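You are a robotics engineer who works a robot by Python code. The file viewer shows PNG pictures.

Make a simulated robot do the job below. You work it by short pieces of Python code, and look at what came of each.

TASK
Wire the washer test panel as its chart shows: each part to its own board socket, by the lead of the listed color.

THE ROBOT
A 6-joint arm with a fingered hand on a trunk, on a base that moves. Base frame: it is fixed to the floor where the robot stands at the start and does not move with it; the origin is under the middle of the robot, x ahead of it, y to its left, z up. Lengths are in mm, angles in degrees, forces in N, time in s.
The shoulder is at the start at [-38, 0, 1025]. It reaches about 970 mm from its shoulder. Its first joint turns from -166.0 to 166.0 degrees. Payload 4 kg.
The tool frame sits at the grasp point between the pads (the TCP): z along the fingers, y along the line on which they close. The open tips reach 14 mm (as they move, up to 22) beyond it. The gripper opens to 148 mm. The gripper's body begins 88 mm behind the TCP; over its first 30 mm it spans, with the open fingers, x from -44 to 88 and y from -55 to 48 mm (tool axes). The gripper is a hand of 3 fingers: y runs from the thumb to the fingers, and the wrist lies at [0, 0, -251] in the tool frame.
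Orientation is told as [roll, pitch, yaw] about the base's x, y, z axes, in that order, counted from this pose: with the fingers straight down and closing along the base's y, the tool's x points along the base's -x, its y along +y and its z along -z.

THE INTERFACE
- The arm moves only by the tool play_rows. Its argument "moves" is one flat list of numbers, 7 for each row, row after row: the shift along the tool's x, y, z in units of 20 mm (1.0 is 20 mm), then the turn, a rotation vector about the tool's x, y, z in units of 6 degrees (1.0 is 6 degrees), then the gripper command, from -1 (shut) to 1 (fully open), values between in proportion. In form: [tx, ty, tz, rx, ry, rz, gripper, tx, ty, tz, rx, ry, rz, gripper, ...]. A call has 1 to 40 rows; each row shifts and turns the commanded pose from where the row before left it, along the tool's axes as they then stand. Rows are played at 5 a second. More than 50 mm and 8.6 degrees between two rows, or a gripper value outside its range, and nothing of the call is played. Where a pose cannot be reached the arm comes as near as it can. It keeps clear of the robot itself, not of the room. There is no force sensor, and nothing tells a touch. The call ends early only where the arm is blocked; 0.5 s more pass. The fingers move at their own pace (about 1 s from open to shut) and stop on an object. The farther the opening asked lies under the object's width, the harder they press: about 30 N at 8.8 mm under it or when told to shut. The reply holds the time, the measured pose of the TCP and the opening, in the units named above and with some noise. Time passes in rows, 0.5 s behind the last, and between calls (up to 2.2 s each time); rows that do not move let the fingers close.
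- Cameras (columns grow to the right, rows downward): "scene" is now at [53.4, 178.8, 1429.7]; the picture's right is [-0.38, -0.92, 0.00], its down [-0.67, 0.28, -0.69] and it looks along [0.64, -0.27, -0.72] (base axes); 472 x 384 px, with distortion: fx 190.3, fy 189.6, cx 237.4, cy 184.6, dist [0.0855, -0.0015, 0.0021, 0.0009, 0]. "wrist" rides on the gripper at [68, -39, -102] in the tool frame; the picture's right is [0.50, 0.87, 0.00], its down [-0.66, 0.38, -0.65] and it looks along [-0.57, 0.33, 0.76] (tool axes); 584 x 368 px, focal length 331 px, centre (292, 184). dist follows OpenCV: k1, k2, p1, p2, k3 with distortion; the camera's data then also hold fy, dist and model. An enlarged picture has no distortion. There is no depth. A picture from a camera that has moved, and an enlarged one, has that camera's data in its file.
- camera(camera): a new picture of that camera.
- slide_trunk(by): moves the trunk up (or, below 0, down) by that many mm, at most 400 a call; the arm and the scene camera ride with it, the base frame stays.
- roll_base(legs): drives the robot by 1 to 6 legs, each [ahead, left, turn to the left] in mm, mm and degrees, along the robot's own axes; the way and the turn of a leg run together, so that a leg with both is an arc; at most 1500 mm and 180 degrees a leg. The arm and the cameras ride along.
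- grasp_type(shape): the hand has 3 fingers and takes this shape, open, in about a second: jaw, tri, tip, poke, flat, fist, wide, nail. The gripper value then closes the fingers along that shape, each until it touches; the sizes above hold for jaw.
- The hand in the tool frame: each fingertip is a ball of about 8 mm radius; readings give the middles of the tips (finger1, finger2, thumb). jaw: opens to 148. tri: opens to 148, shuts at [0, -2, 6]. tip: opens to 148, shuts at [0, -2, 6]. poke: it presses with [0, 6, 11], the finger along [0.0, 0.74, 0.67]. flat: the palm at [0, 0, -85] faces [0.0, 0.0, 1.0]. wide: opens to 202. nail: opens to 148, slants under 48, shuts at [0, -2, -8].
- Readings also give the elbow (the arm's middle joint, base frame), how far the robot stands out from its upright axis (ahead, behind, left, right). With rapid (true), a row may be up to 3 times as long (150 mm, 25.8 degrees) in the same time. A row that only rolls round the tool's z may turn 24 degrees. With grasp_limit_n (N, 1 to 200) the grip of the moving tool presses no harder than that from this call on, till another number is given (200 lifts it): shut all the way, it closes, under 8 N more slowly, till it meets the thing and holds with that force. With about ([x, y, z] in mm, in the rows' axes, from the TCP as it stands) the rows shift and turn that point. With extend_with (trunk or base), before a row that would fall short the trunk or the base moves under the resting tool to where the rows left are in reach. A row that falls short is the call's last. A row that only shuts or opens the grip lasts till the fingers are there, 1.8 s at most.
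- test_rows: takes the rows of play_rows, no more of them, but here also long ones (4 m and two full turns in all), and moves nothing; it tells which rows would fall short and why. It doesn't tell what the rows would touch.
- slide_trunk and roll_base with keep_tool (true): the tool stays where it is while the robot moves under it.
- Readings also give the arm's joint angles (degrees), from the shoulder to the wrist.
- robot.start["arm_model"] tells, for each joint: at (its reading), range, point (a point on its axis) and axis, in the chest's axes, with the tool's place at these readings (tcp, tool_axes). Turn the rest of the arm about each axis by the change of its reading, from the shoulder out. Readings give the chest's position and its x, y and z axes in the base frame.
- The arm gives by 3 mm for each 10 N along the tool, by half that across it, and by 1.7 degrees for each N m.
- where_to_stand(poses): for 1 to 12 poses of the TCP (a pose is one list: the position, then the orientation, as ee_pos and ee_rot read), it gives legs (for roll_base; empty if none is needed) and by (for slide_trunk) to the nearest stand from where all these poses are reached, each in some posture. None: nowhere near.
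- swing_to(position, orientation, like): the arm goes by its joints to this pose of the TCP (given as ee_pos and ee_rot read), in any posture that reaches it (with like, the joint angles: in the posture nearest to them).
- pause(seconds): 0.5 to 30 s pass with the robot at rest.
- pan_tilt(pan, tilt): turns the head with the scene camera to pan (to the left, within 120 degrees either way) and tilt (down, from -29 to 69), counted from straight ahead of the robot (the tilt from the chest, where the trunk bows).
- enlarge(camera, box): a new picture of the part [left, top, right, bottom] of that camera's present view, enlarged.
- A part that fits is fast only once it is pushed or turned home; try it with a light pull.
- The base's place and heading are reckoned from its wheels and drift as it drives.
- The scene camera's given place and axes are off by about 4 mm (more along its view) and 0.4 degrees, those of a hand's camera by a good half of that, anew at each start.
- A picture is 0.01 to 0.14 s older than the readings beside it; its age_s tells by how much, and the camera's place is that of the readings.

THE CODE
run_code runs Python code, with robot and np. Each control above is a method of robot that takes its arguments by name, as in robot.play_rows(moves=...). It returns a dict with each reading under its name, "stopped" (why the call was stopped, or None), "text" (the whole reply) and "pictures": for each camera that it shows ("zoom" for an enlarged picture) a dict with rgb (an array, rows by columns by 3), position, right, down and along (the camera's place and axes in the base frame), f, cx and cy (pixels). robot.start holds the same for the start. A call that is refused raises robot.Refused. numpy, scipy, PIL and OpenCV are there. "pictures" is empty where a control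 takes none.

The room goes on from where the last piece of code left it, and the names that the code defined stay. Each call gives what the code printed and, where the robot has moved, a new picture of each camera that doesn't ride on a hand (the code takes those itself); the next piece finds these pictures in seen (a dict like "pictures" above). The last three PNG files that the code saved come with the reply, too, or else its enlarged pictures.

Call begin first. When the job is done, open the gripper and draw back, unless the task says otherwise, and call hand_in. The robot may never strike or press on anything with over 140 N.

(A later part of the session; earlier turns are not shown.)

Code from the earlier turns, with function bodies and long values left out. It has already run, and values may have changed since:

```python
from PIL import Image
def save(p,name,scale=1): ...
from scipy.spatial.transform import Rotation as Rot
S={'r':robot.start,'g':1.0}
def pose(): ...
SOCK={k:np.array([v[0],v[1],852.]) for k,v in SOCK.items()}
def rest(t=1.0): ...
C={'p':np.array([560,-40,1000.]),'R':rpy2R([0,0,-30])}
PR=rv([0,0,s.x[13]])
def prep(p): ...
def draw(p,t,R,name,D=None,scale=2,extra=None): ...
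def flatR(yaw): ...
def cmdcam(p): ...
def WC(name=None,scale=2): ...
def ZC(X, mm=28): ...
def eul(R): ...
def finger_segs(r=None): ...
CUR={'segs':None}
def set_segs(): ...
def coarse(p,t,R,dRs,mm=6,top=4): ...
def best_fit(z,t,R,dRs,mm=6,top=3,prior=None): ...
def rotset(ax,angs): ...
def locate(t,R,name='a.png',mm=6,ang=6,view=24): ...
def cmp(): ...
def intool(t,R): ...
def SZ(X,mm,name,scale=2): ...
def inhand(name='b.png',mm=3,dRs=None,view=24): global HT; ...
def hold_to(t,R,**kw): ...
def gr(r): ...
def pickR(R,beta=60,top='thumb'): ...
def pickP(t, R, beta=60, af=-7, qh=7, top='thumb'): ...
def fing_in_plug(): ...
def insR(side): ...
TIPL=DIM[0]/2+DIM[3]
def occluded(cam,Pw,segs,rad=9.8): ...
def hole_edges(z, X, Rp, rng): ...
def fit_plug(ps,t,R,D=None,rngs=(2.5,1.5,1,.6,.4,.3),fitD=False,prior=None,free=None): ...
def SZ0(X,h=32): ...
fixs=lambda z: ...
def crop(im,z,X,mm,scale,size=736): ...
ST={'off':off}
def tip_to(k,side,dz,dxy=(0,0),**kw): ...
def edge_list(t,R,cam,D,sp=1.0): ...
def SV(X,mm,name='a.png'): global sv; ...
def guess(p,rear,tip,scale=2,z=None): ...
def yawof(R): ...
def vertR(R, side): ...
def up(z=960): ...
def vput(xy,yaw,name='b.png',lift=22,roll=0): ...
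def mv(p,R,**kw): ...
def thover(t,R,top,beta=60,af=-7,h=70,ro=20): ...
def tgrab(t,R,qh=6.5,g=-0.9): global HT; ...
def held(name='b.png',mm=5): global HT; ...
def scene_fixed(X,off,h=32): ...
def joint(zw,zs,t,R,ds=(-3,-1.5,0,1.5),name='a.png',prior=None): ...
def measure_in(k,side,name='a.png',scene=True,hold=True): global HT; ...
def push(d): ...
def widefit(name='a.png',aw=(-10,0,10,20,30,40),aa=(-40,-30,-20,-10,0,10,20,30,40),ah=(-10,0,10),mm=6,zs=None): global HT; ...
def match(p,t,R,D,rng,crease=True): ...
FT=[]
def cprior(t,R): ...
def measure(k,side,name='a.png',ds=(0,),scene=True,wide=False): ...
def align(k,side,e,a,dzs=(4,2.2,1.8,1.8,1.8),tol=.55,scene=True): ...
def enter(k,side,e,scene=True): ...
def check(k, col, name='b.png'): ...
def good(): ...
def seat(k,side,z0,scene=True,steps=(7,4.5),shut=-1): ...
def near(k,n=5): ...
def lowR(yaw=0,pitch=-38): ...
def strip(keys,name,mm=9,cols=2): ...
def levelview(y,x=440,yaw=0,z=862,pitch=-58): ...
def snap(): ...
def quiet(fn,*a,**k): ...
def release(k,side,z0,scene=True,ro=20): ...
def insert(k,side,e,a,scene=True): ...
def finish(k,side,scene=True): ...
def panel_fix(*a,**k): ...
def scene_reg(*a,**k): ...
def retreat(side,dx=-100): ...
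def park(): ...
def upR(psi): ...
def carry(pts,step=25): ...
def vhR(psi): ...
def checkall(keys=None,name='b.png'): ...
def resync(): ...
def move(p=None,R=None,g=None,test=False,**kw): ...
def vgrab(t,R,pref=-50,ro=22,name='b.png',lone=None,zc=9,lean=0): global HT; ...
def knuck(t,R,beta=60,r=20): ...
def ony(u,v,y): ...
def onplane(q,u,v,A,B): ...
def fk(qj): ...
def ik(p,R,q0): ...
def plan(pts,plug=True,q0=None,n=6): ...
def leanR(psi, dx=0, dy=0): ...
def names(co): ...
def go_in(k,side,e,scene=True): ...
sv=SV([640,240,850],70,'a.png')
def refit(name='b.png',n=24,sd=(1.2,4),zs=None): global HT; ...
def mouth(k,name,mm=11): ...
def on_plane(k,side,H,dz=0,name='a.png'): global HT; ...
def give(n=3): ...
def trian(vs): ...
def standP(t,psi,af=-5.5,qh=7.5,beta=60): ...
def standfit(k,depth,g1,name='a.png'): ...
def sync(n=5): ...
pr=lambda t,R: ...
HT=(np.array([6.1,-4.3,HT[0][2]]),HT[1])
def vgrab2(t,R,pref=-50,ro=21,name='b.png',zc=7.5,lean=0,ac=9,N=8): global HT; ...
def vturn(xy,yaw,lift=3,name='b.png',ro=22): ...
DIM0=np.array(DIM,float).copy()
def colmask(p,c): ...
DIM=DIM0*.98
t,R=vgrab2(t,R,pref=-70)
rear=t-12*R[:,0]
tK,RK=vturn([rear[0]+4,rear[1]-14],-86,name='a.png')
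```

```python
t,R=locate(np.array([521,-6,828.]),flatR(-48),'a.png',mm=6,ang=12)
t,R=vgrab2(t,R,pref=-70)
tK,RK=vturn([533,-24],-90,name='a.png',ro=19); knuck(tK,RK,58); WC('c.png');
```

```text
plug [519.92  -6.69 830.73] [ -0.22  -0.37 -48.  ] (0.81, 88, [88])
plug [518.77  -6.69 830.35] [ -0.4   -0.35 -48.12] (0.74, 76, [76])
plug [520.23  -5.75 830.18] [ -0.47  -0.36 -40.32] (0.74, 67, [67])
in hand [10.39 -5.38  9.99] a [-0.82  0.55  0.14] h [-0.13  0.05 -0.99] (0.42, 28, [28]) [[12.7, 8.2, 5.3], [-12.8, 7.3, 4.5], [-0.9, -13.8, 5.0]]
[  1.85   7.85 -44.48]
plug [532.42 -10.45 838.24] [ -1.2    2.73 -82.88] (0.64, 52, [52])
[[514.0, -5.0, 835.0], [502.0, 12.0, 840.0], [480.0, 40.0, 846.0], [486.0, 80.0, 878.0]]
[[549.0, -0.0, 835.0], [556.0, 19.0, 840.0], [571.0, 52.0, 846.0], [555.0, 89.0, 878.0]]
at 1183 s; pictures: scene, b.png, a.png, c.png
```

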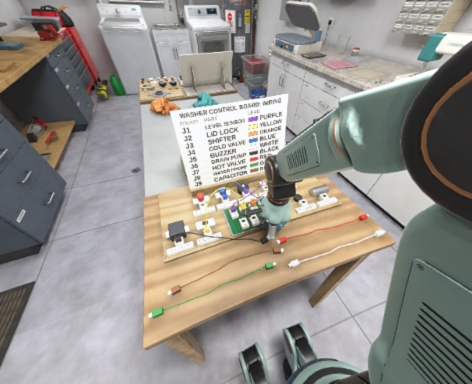

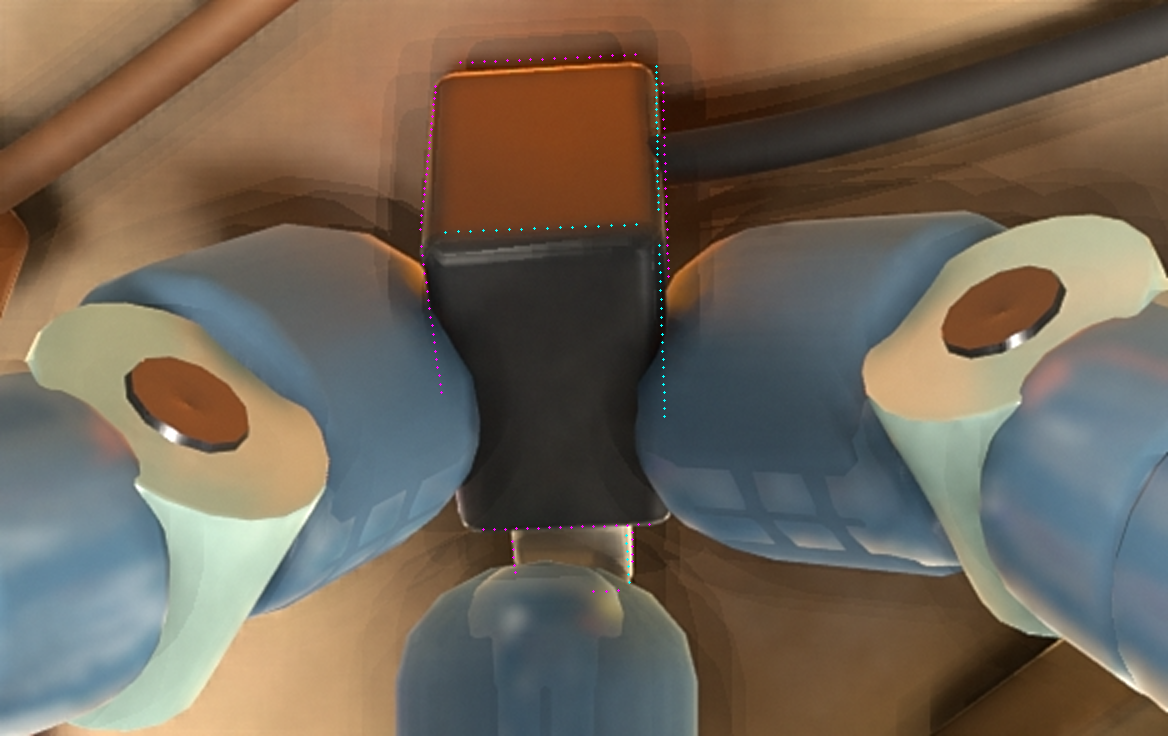

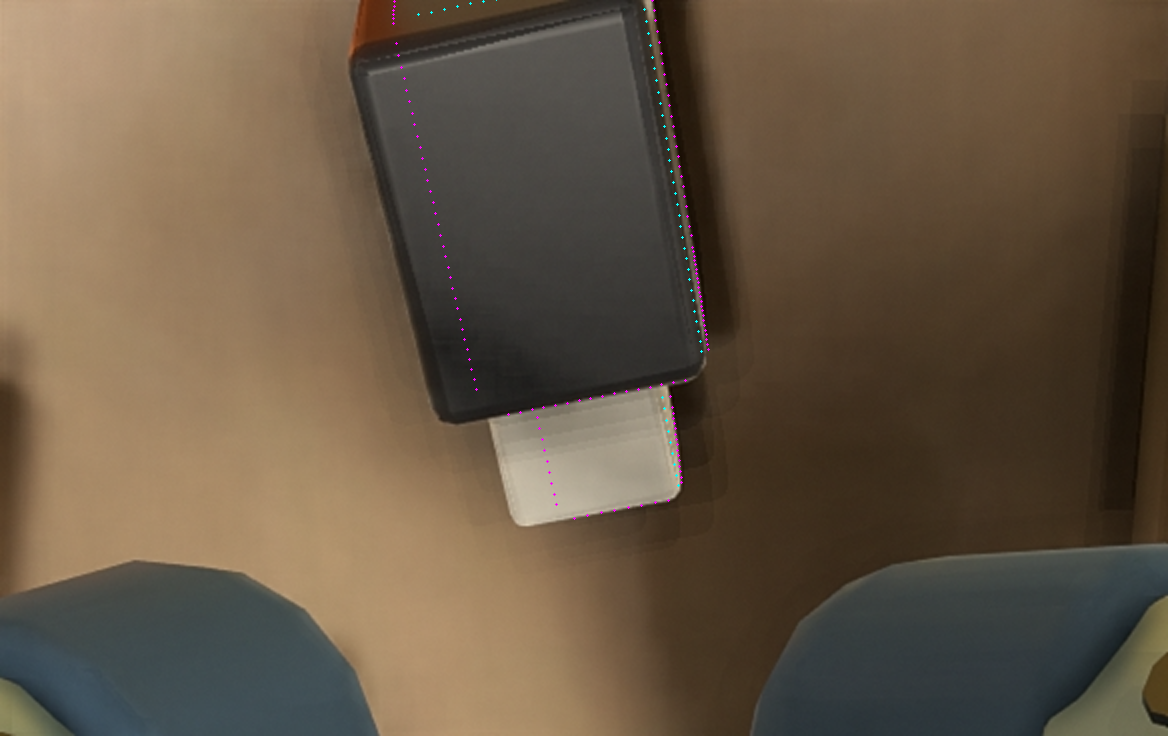

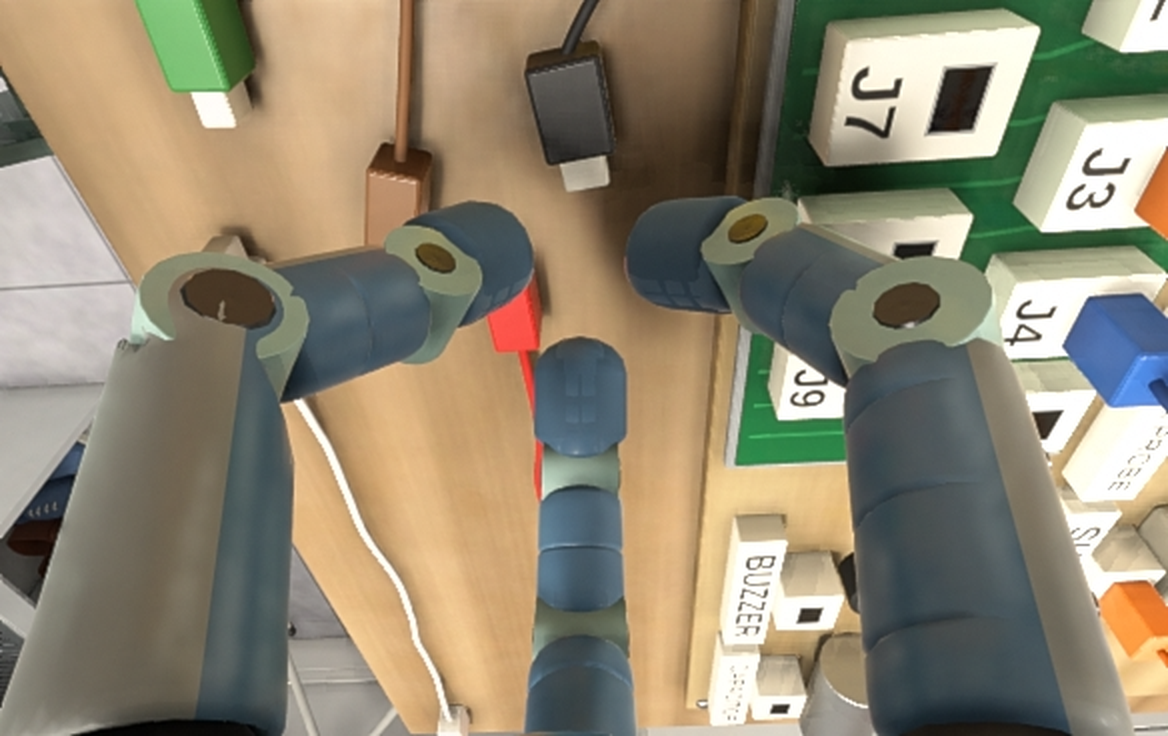

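```python
def insR(side):  # side: y sign of the top finger; 0: top finger toward the robot (rolled plug)
    a=np.array([0,0,-1.]); h=np.array([0,float(side),0]) if side else np.array([-1.,0,0]); return PR@np.array([a,np.cross(h,a),h]).T
def cprior(t,R):
    ft=np.mean(FT[-6:],0) if FT else np.array(S['r']['fingertips'])
    F=(C['p']+ft@C['R'].T-t)@R; top=ST.get('top',2); sd=[i for i in range(3) if i!=top]
    w2,h2=(7,9) if DIM[1]<DIM[2] else (9,7)
    exp=h2+np.clip(np.abs(F[sd,1]).mean()-w2,4,6)+.7
    return np.array([(F[sd,1].mean())/.5,(abs(F[top,2])-exp)/1.1])*ST.get('pw',1)
DIM=DIM0[[0,2,1,3,5,4]]*.985
tK,RK=locate(np.array([531,-14,826.5]),flatR(-81),'b.png',mm=6,ang=6); knuck(tK,RK,58)
```

```text
plug [530.7  -16.38 827.23] [  0.29  -0.78 -82.48] (0.94, 104, [104])
[[512.0, -11.0, 824.0], [500.0, 6.0, 829.0], [478.0, 34.0, 835.0], [484.0, 74.0, 867.0]]
[[547.0, -6.0, 824.0], [554.0, 13.0, 829.0], [569.0, 46.0, 835.0], [553.0, 83.0, 867.0]]
at 1183 s; pictures: b.png
```

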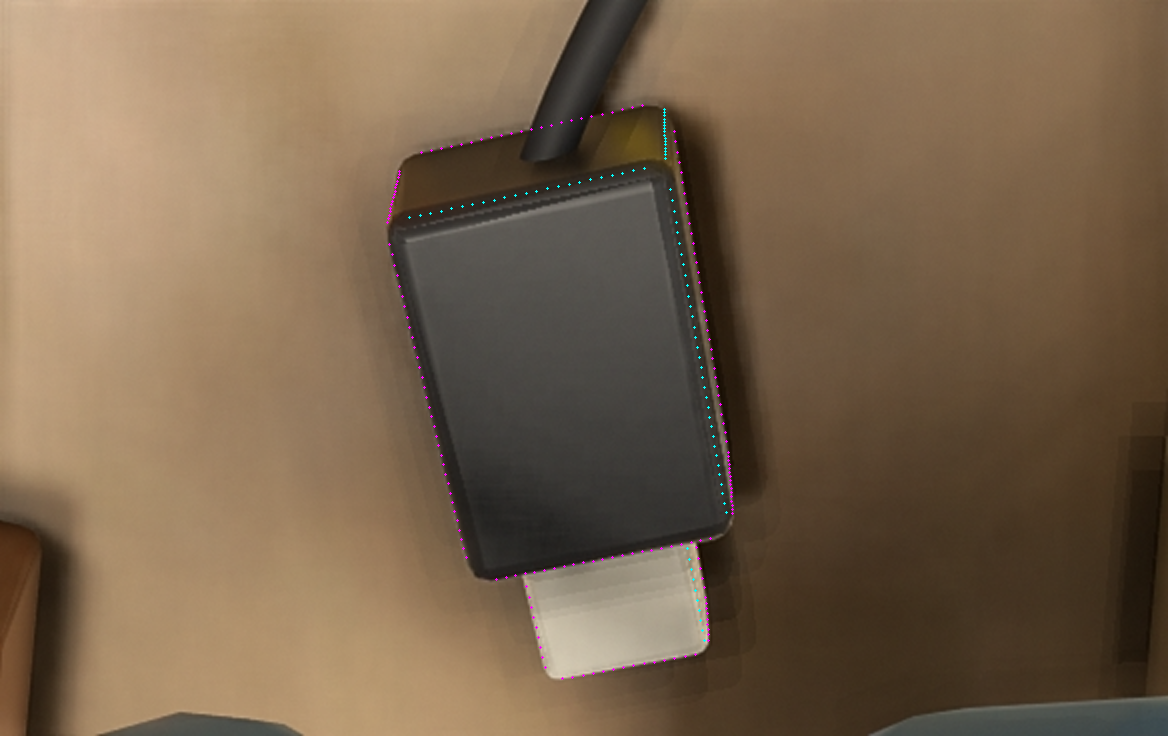

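```python
up(950); mv([520,40,960],[0,0,0]); FT.clear()
t,R=thover(tK,RK,'thumb',beta=57,af=-5.5,ro=21.5)
r=tgrab(t,R,g=-0.89,qh=8); print(r is not None and good())
```

```text
plug [531.56 -15.11 826.3 ] [ -2.03  -0.56 -83.5 ] (0.71, 41, [41])
plug [531.59 -16.69 824.83] [ -1.11  -0.7  -83.34] (0.79, 66, [66])
plug [532.4  -16.58 823.66] [ -0.56  -0.84 -81.35] (0.72, 63, [63])
open [[-7.7, -17.7, 1.3], [-6.2, 15.6, 1.7], [10.8, -1.2, 27.4]]
held [-0.55  2.97 12.63] lean 31.0 [[-6.7, -14.5, 2.3], [-6.6, 13.2, 2.3], [-3.9, -0.7, 12.3]] 9.7
True
at 1197 s; pictures: scene, a.png, b.png
```

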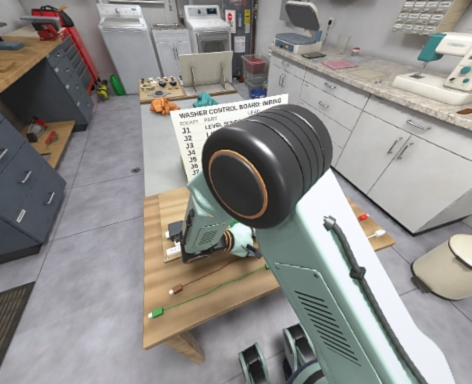

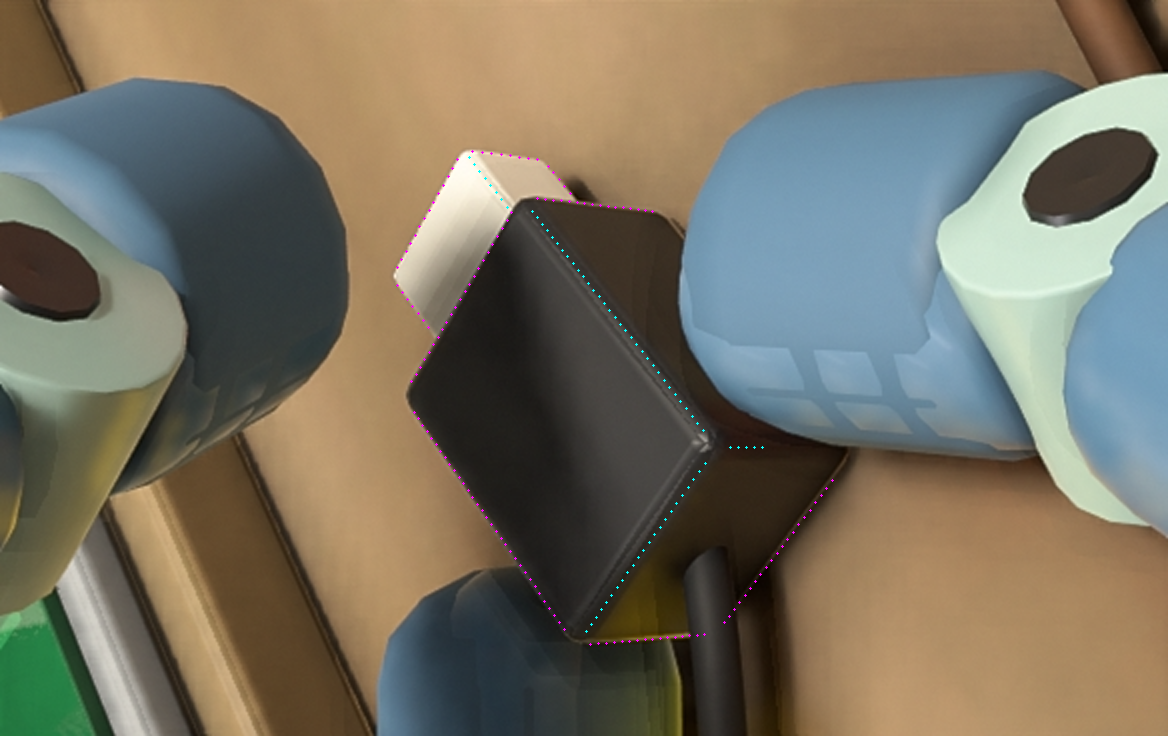

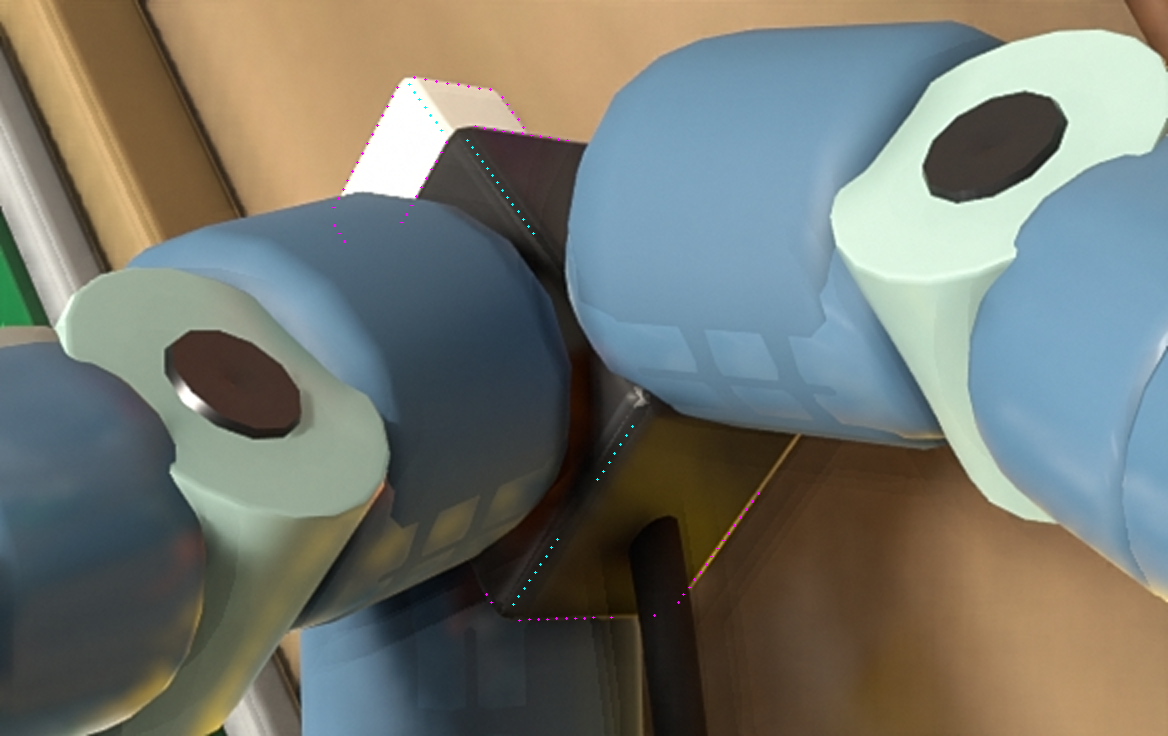

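```python
Rk=C['R']@HT[1]; ST['off']=np.array([-1.,0,0]); FT.clear(); ST['pw']=2.5
path=[([535,-5,885],Rk),([545,5,905],vhR(270)),([560,12,910],vhR(225)),([585,20,910],vhR(185)),([605,27,900],180)]
plan(path); carry(path,step=20)
tip_to('J6',0,9,step=10); rest(.5)
e,a=quiet(measure,'J6',0,wide=True,scene=False); WC('b.png'); SV([600,40,865],70,'c.png');
```

```text
[533.   4. 894.] [-32.  22. 123. -57.  75. -22.] margin 23 err 0.0
[544.   2. 918.] [ -1.   1. 122.  -0.  46. -89.] margin 23 err 0.0
[558.  10. 923.] [ -2.   3. 120.  -0.  47. -43.] margin 25 err 0.0
[582.  20. 923.] [ -3.   6. 115.  -1.  49.  -1.] margin 28 err 0.0
[596.  28. 909.] [ -5.  -3. 138. -47.   4.  53.] margin 9 err 0.0
  off [-2.5  2.  -1.9] {'J6': 43, 'J9': 56, 'J5': 56} TIP [ 2.82 -1.06 11.21] TILT [ 0.78 -2.45 -0.22] fingers [[-6.3, -15.2, 1.0], [-5.7, 15.1, 1.5], [-0.7, -0.4, 14.2]] w 7.8
   q (0.69, 35, [35])
at 1207 s; pictures: scene, a.png, b.png, c.png
```

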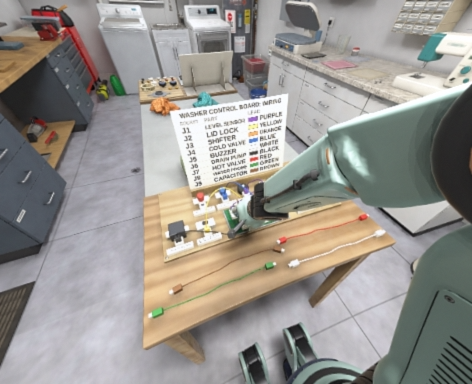

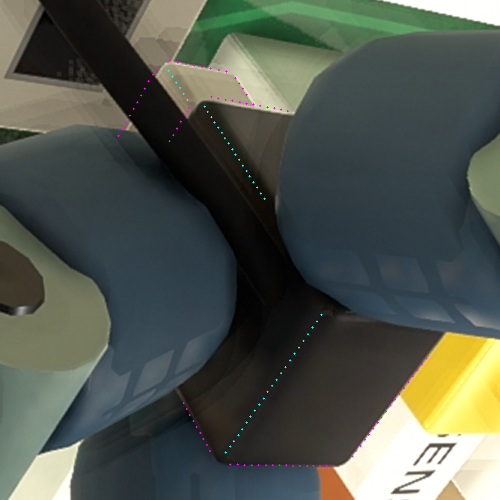

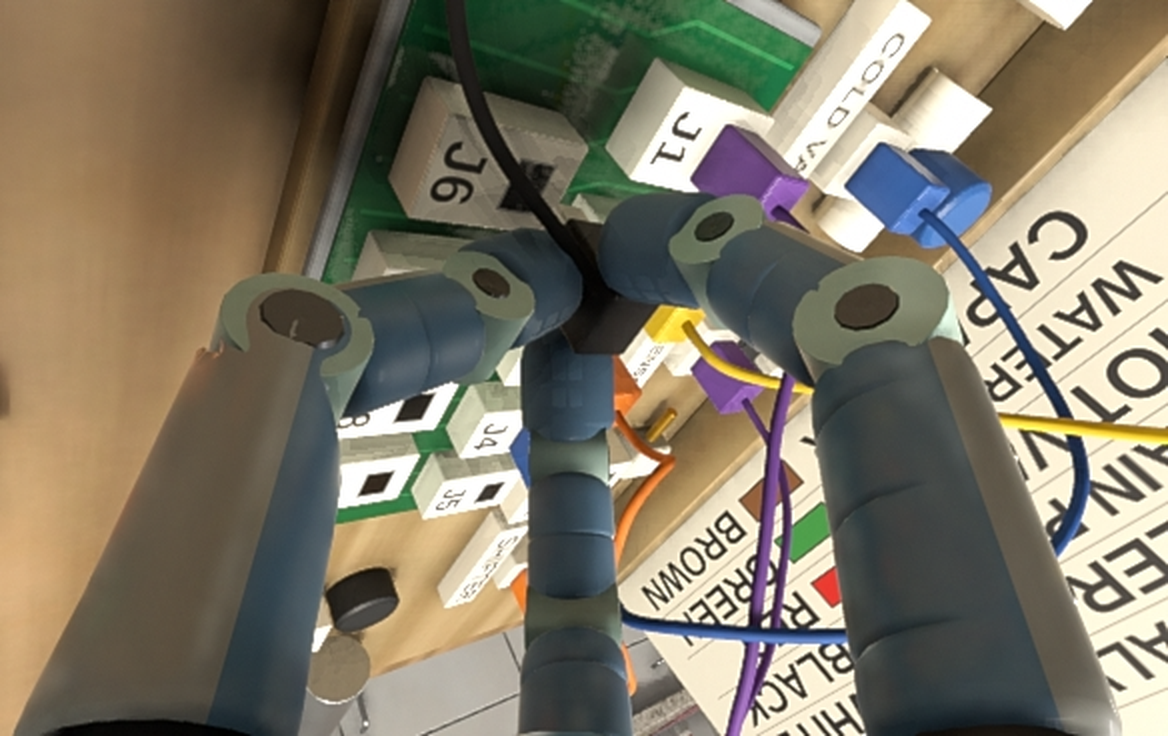

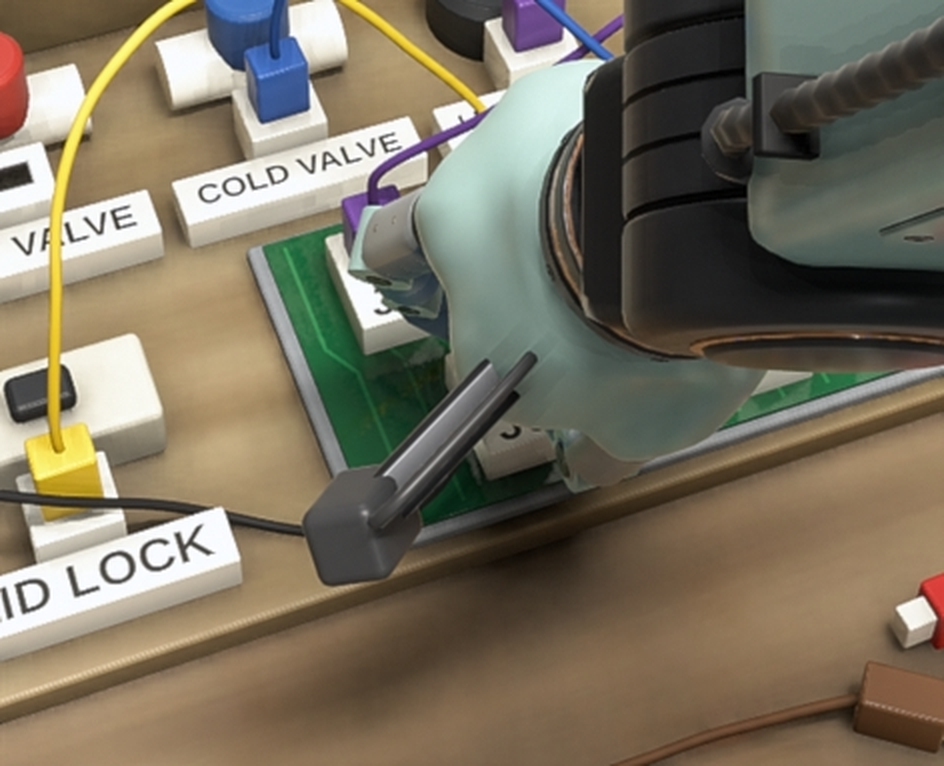

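```python
print(S['r']['fingertips'],S['r']['gripper_width'],S['g'],S['r']['joint angles'],HT)
t=C['p']+C['R']@HT[0]; R=C['R']@HT[1]; zw=ZC(t+R[:,0]*8,26); draw(zw,t,R,'a.png');
```

```text
[[15.4, 5.1, 6.6], [-14.9, 5.2, 6.9], [0.2, -8.7, 5.2]] 7.8 -0.89 [-4.5, 0.4, 0.0, 136.9, -67.8, 2.7, 73.0] (array([ 0.12,  3.43, 12.62]), array([[-0.01, -1.  , -0.02],
       [-0.48,  0.03, -0.88],
       [ 0.88, -0.  , -0.48]]))
at 1207 s; pictures: a.png
```

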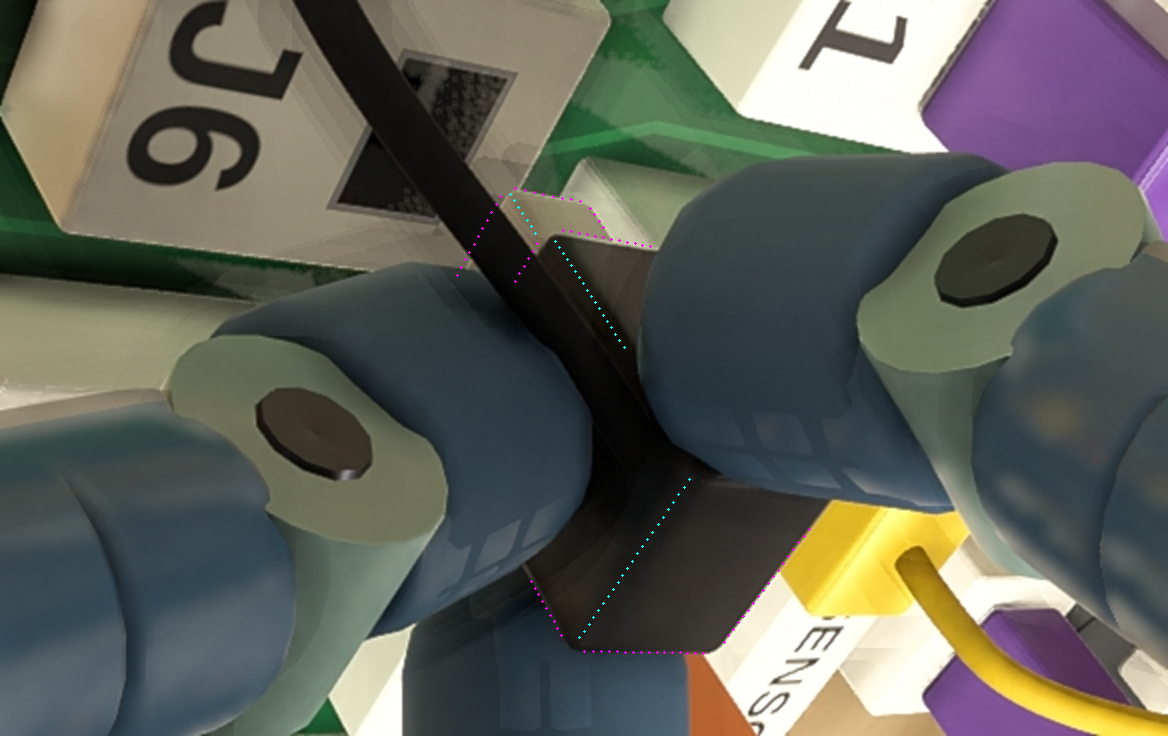

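```python
e,a=align('J6',0,e,a,dzs=(5,2.5,2,1.8,1.8),scene=False); print(S['r']['joint angles'])
zz=ZC(SOCK['J6']+ST['off']+[0,0,4],14); save(zz,'b.png',2)
```

```text
off [-2.4  2.8 -1.7] {'J6': 27, 'J8': 56, 'J9': 56, 'J5': 56} TIP [ 1.72 -1.61  3.92] TILT [  0.89 -13.29   5.3 ] fingers [[-6.6, -14.3, -6.4], [-7.4, 14.0, -4.1], [-2.8, -3.0, 13.0]] w 8.2
   q (0.35, 18, [18])
  off [-2.9  3.2 -2.2] {'J6': 24, 'J8': 56, 'J9': 56, 'probe': 30} TIP [ 3.45 -0.38  3.39] TILT [-0.49 -7.    5.14] fingers [[-5.6, -14.3, -7.9], [-6.2, 13.2, -2.2], [-4.2, -4.1, 12.7]] w 8.7
   q (0.3, 14, [14])
  off [-1.8  2.  -2.7] {'J6': 14, 'J7': 12, 'J8': 56, 'J9': 56, 'probe': 56} TIP [-1.56  1.81  3.42] TILT [ 0.35 -0.62 -1.39] fingers [[-4.5, -14.0, -8.3], [-5.1, 12.7, -3.6], [-3.5, -3.3, 12.0]] w 8.6
   q (0.33, 15, [15])
  off [-2.2  1.8 -1.9] {'J7': 15, 'J8': 56, 'J9': 56, 'probe': 56} TIP [0.16 0.1  0.01] TILT [-0.52 -1.33  0.56] fingers [[-5.7, -13.3, -8.3], [-5.9, 12.5, -3.3], [-4.7, -4.0, 11.8]] w 8.2
   q (0.33, 15, [15])
[-6.3, 9.4, 0.0, 117.0, -9.2, 36.0, 24.5]
at 1214 s; pictures: scene, a.png, b.png
```

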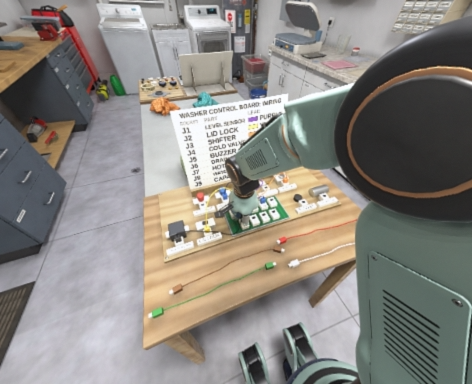

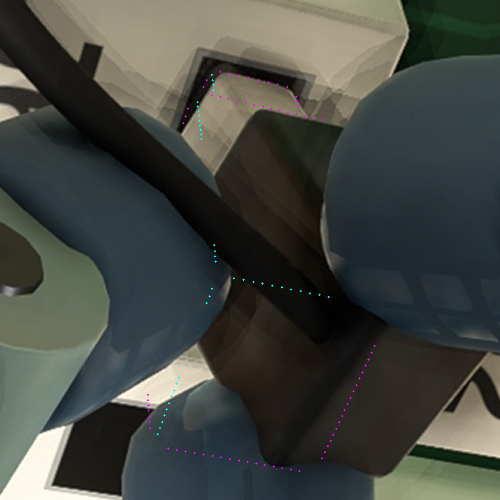

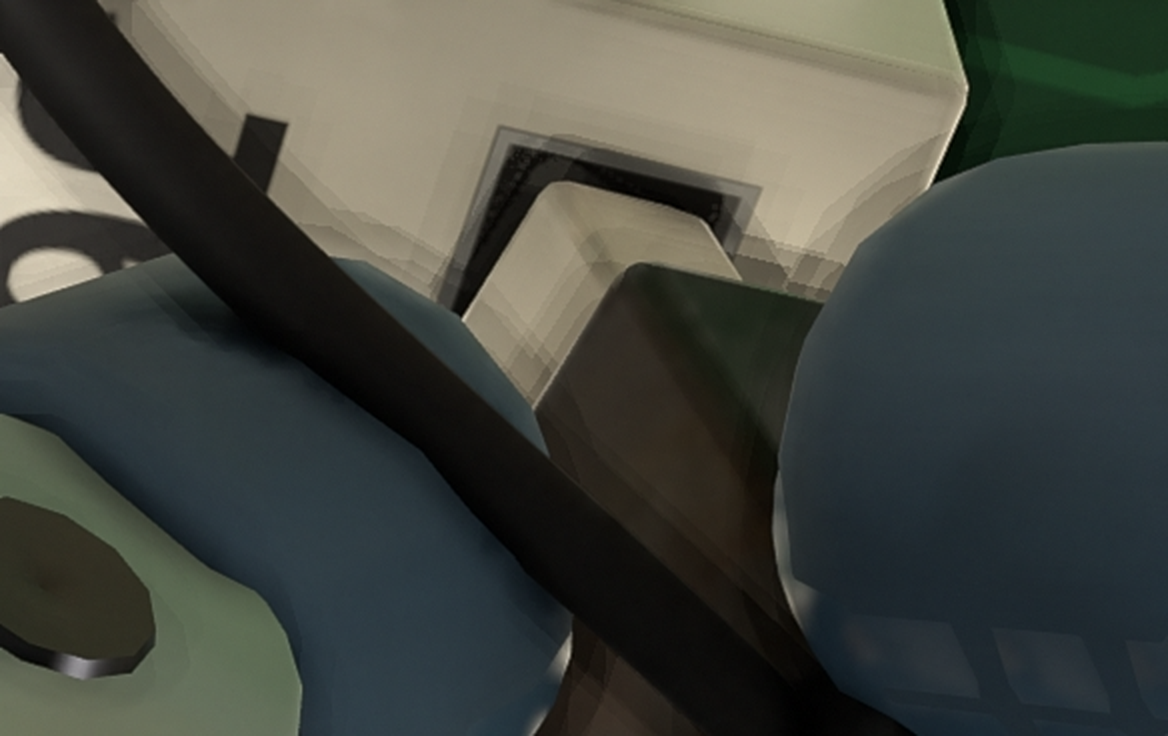

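```python
move(C['p']+[0,0,8],step=4); rest(.5); print(S['r']['fingertips'])
HTo=(np.array([0.12,3.43,12.62]),Rot.from_matrix(np.array([[-0.01,-1.,-0.02],[-0.48,0.03,-0.88],[0.88,0,-0.48]])).as_matrix()); HT=HTo; FT.clear(); FT.append(np.array(S['r']['fingertips']))
t,R=widefit('a.png',aw=(-20,-10,0,10,20),aa=(-10,0,10),ah=(-10,0,10),mm=4); print(np.degrees(Rot.from_matrix(R@insR(0).T).as_rotvec()))
```

```text
[[13.1, 7.2, 6.5], [-13.2, 7.7, 7.5], [0.1, -11.9, 6.1]]
[(0.73, 33, [33]), (0.73, 33, [33]), (0.73, 33, [33]), (0.73, 33, [33]), (0.71, 32, [32]), (0.71, 32, [32]), (0.6, 27, [27]), (0.55, 27, [27]), (0.49, 24, [24]), (0.46, 22, [22])]
[-1.13  6.6  15.1 ] lean 28.8 [[-7.7, -14.3, 3.6], [-7.3, 12.0, 2.7], [1.0, -1.2, 20.5]] [16.3  15.05 77.11]
[  0.82  20.55 -11.87]
at 1215 s; pictures: scene, a.png
```

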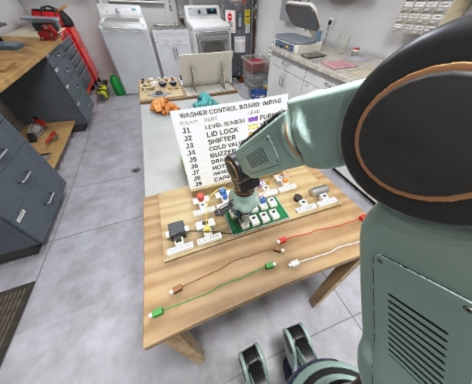

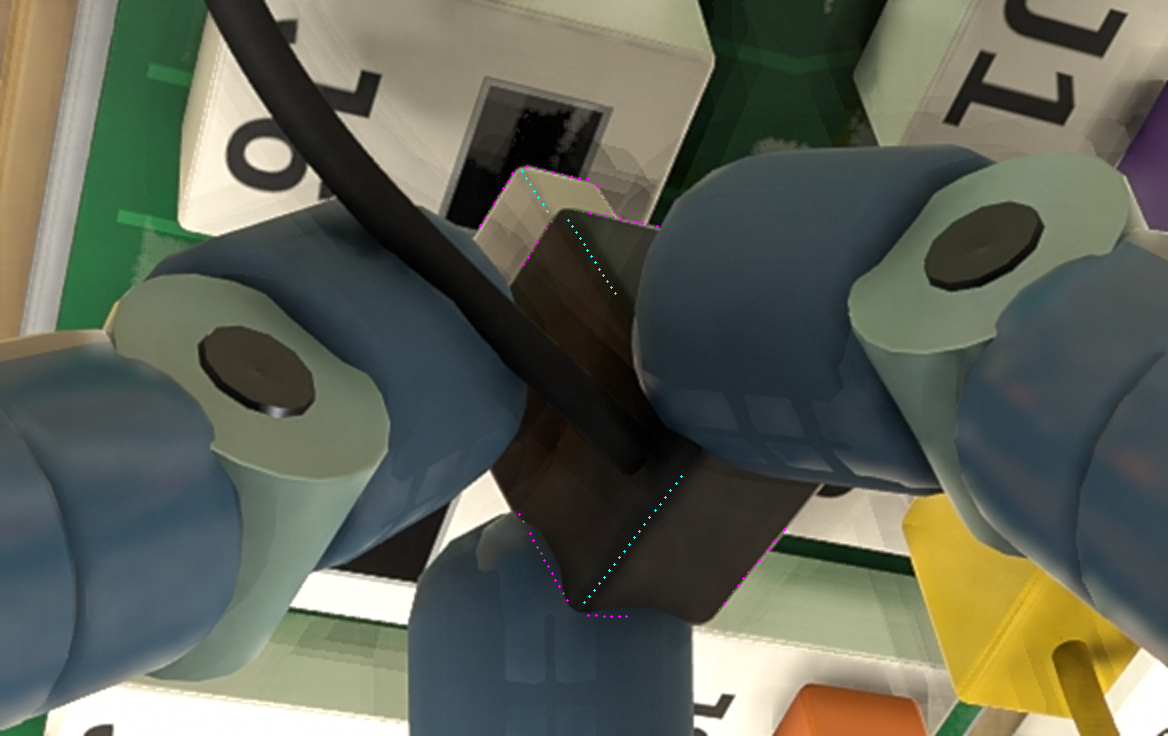

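```python
def sprior(t,R):
    ft=np.mean(FT[-4:],0); F=(C['p']+ft@C['R'].T-t)@R
    return np.array([F[:2,1].mean()/.25])
def lmeasure(k,side,name='a.png',prior=sprior):
    global HT
    f=np.array(S['r']['fingertips'])
    if FT and np.abs(np.mean(FT[-4:],0)-f).max()>2: FT.clear()
    FT.append(f); set_segs(); t=C['p']+C['R']@HT[0]; R=C['R']@HT[1]; zw=ZC(t+R[:,0]*6,24); CUR['plug']=(t,R)
    ST['off']=panel_fix(near(k,7),ST['off'],ref=k); res=[]
    starts=[(t,R)]+[(t1,R1) for sc,t1,R1 in coarse(zw,t,R,rotset(R[:,1],[-4,-2,0,2,4]),3,top=3)]
    for t1,R1 in starts:
        t1,R1,_,q=fit_plug([zw],t1,R1,rngs=(1.2,1,.6,.4,.3),prior=prior); res.append((q[0]*q[1],t1,R1,q))
    res.sort(key=lambda a:-a[0]); _,t,R,q=res[0]; draw(zw,t,R,name)
    if q[0]>.5: HT=intool(t,R)
    e=t+R[:,0]*TIPL-SOCK[k]-ST['off']; a=np.degrees(Rot.from_matrix(R@insR(side).T).as_rotvec())
    print('TIP',e,'TILT',a,q,fing_in_plug(),f.tolist()); return e,a,q
tip_to('J6',0,9,step=4,astep=4); rest(.5); e,a,q_=lmeasure('J6',0)
```

```text
off [-3.   2.5 -1.7] {'J6': 30, 'J8': 56, 'J9': 56, 'J5': 56} TIP [ 0.91 -0.41  9.83] TILT [ 0.03 -1.05 -0.85] (0.73, 36, [36]) [[-6.7, -13.9, 3.4], [-6.2, 12.4, 2.1], [1.8, -0.6, 20.3]] [[13.1, 7.2, 6.5], [-13.2, 7.7, 7.5], [0.1, -11.9, 6.1]]
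at 1217 s; pictures: scene, a.png
```

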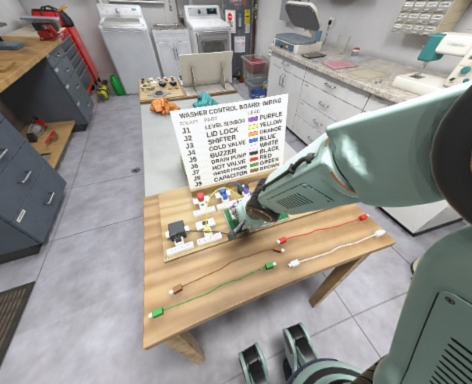

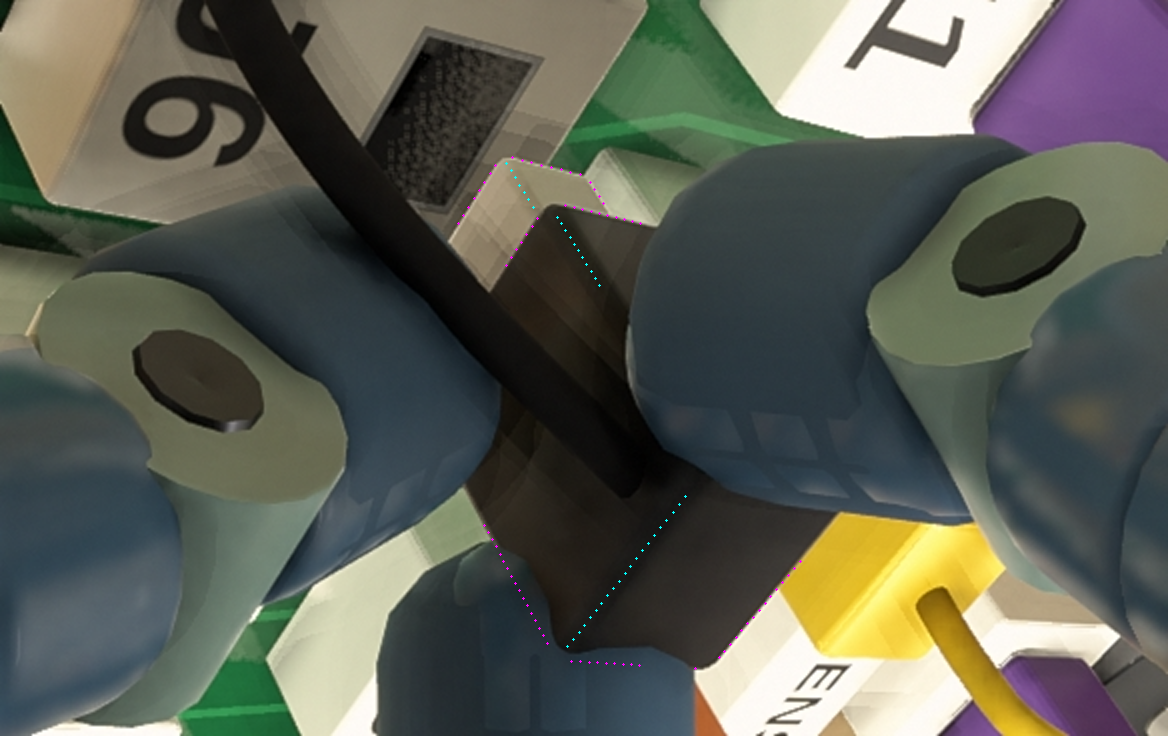

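```python
bias=np.array([-.3,.25,.3]); e=e+bias
move(C['p']+[-e[0],-e[1],4.5-e[2]],n=2); rest(.5); e,a,q_=lmeasure('J6',0); e=e+bias
assert q_[0]>.5 and np.abs(a).max()<4
move(C['p']+[-.8*e[0],-.8*e[1],2-e[2]],n=2); rest(.5); e,a,q_=lmeasure('J6',0); e=e+bias
zz=ZC(SOCK['J6']+ST['off']+[0,0,3],12); save(zz,'b.png',2)
```

```text
off [-2.8  2.3 -2.1] {'J6': 25, 'J8': 56, 'J9': 56, 'J5': 56} TIP [1.04 0.02 4.94] TILT [-0.04 -1.67 -0.43] (0.74, 37, [37]) [[-6.7, -13.9, 2.4], [-6.2, 12.4, 2.4], [1.8, -0.7, 21.0]] [[13.1, 8.7, 7.0], [-13.2, 8.2, 7.5], [0.1, -11.9, 6.1]]
  off [-3.   2.1 -2.4] {'J6': 21, 'J8': 56, 'J9': 56, 'J5': 56} TIP [ 0.43 -0.11  2.17] TILT [-0.97 -2.16 -2.16] (0.59, 30, [30]) [[-6.7, -13.5, 2.4], [-5.8, 12.8, 1.6], [1.9, 0.1, 20.7]] [[13.1, 8.7, 7.0], [-13.2, 8.2, 7.5], [0.1, -11.9, 6.1]]
at 1220 s; pictures: scene, a.png, b.png
```

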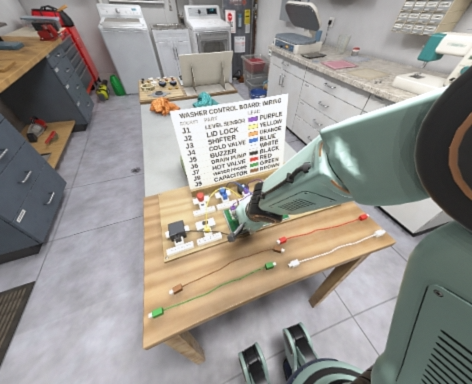

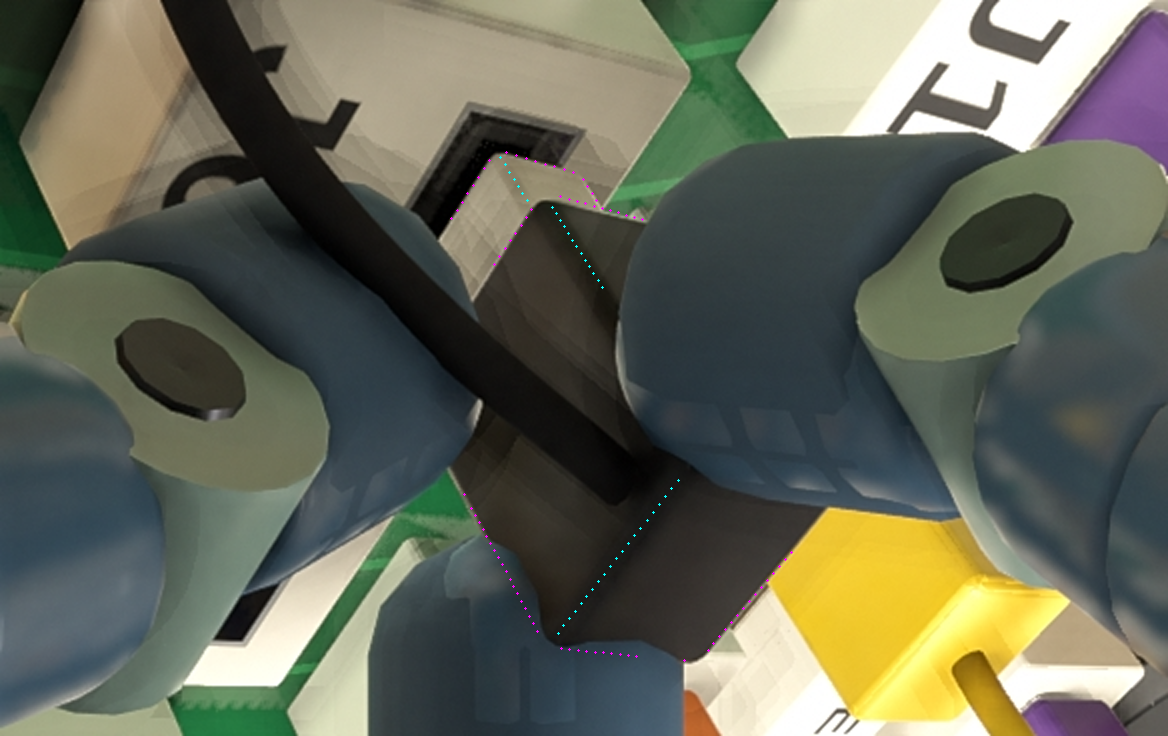

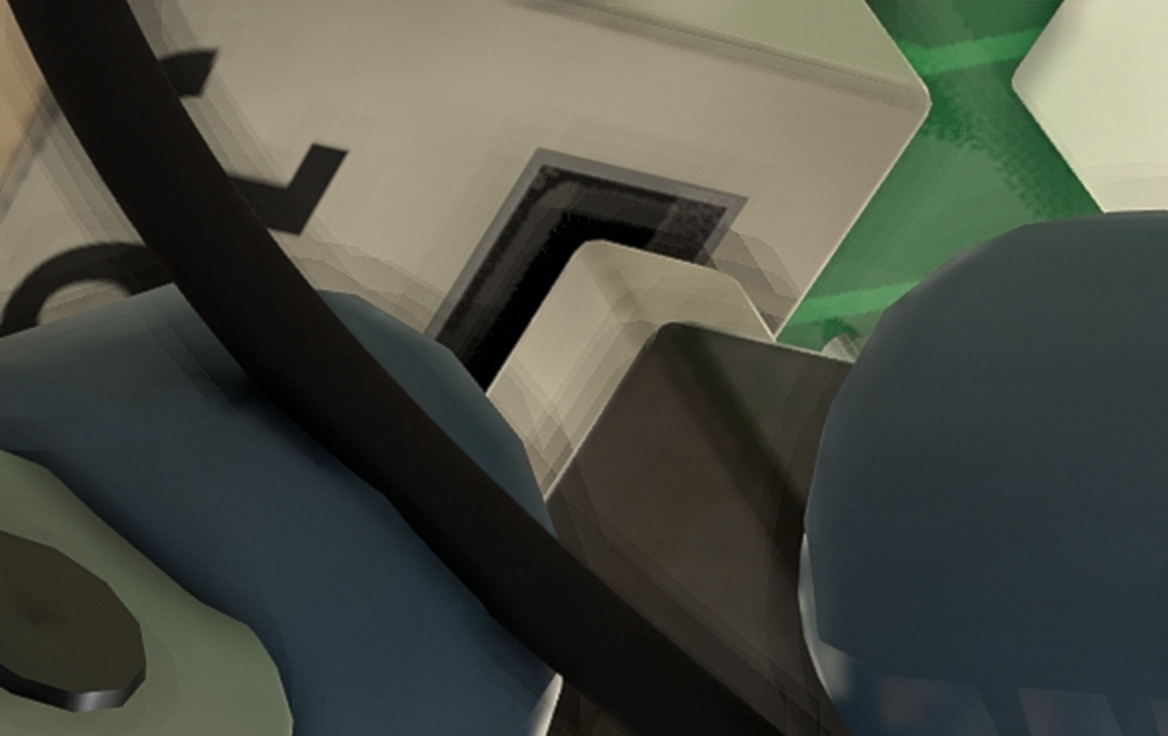

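```python
ims_=[]
for d in (2,1.5,1.5,1.5):
    move(C['p']+[0,0,-d],n=2); rest(.5); ims_.append(mouth('J6',0)); print(S['r']['fingertips'],(pose()[0]-C['p']).round(1))
Image.fromarray(np.vstack([np.hstack(ims_[:2]),np.hstack(ims_[2:])])).save('b.png'); e,a,q_=lmeasure('J6',0)
```

```text
[[13.1, 8.7, 7.0], [-13.2, 8.2, 7.5], [0.1, -11.9, 6.1]] [ 2.7 -1.7  2.2]
[[13.1, 8.7, 7.0], [-13.2, 8.2, 7.5], [0.1, -11.9, 6.1]] [ 2.2 -1.1  3.2]
[[13.1, 8.7, 7.0], [-13.2, 8.2, 7.5], [0.1, -11.9, 6.1]] [ 3.4 -2.7  3.9]
[[13.1, 8.7, 7.0], [-13.2, 8.2, 7.5], [0.1, -11.9, 6.1]] [ 2.  -1.5  2.4]
  off [-1.9  1.9 -3.4] {'J7': 32, 'J8': 56, 'J9': 56, 'J5': 56} TIP [ 0.16 -1.3  -3.22] TILT [-3.76 -3.3  -4.03] (0.72, 29, [29]) [[-7.5, -13.3, 3.1], [-5.3, 12.8, 1.6], [1.4, 0.4, 21.2]] [[13.1, 8.7, 7.0], [-13.2, 8.2, 7.5], [0.1, -11.9, 6.1]]
at 1225 s; pictures: scene, b.png, a.png
```

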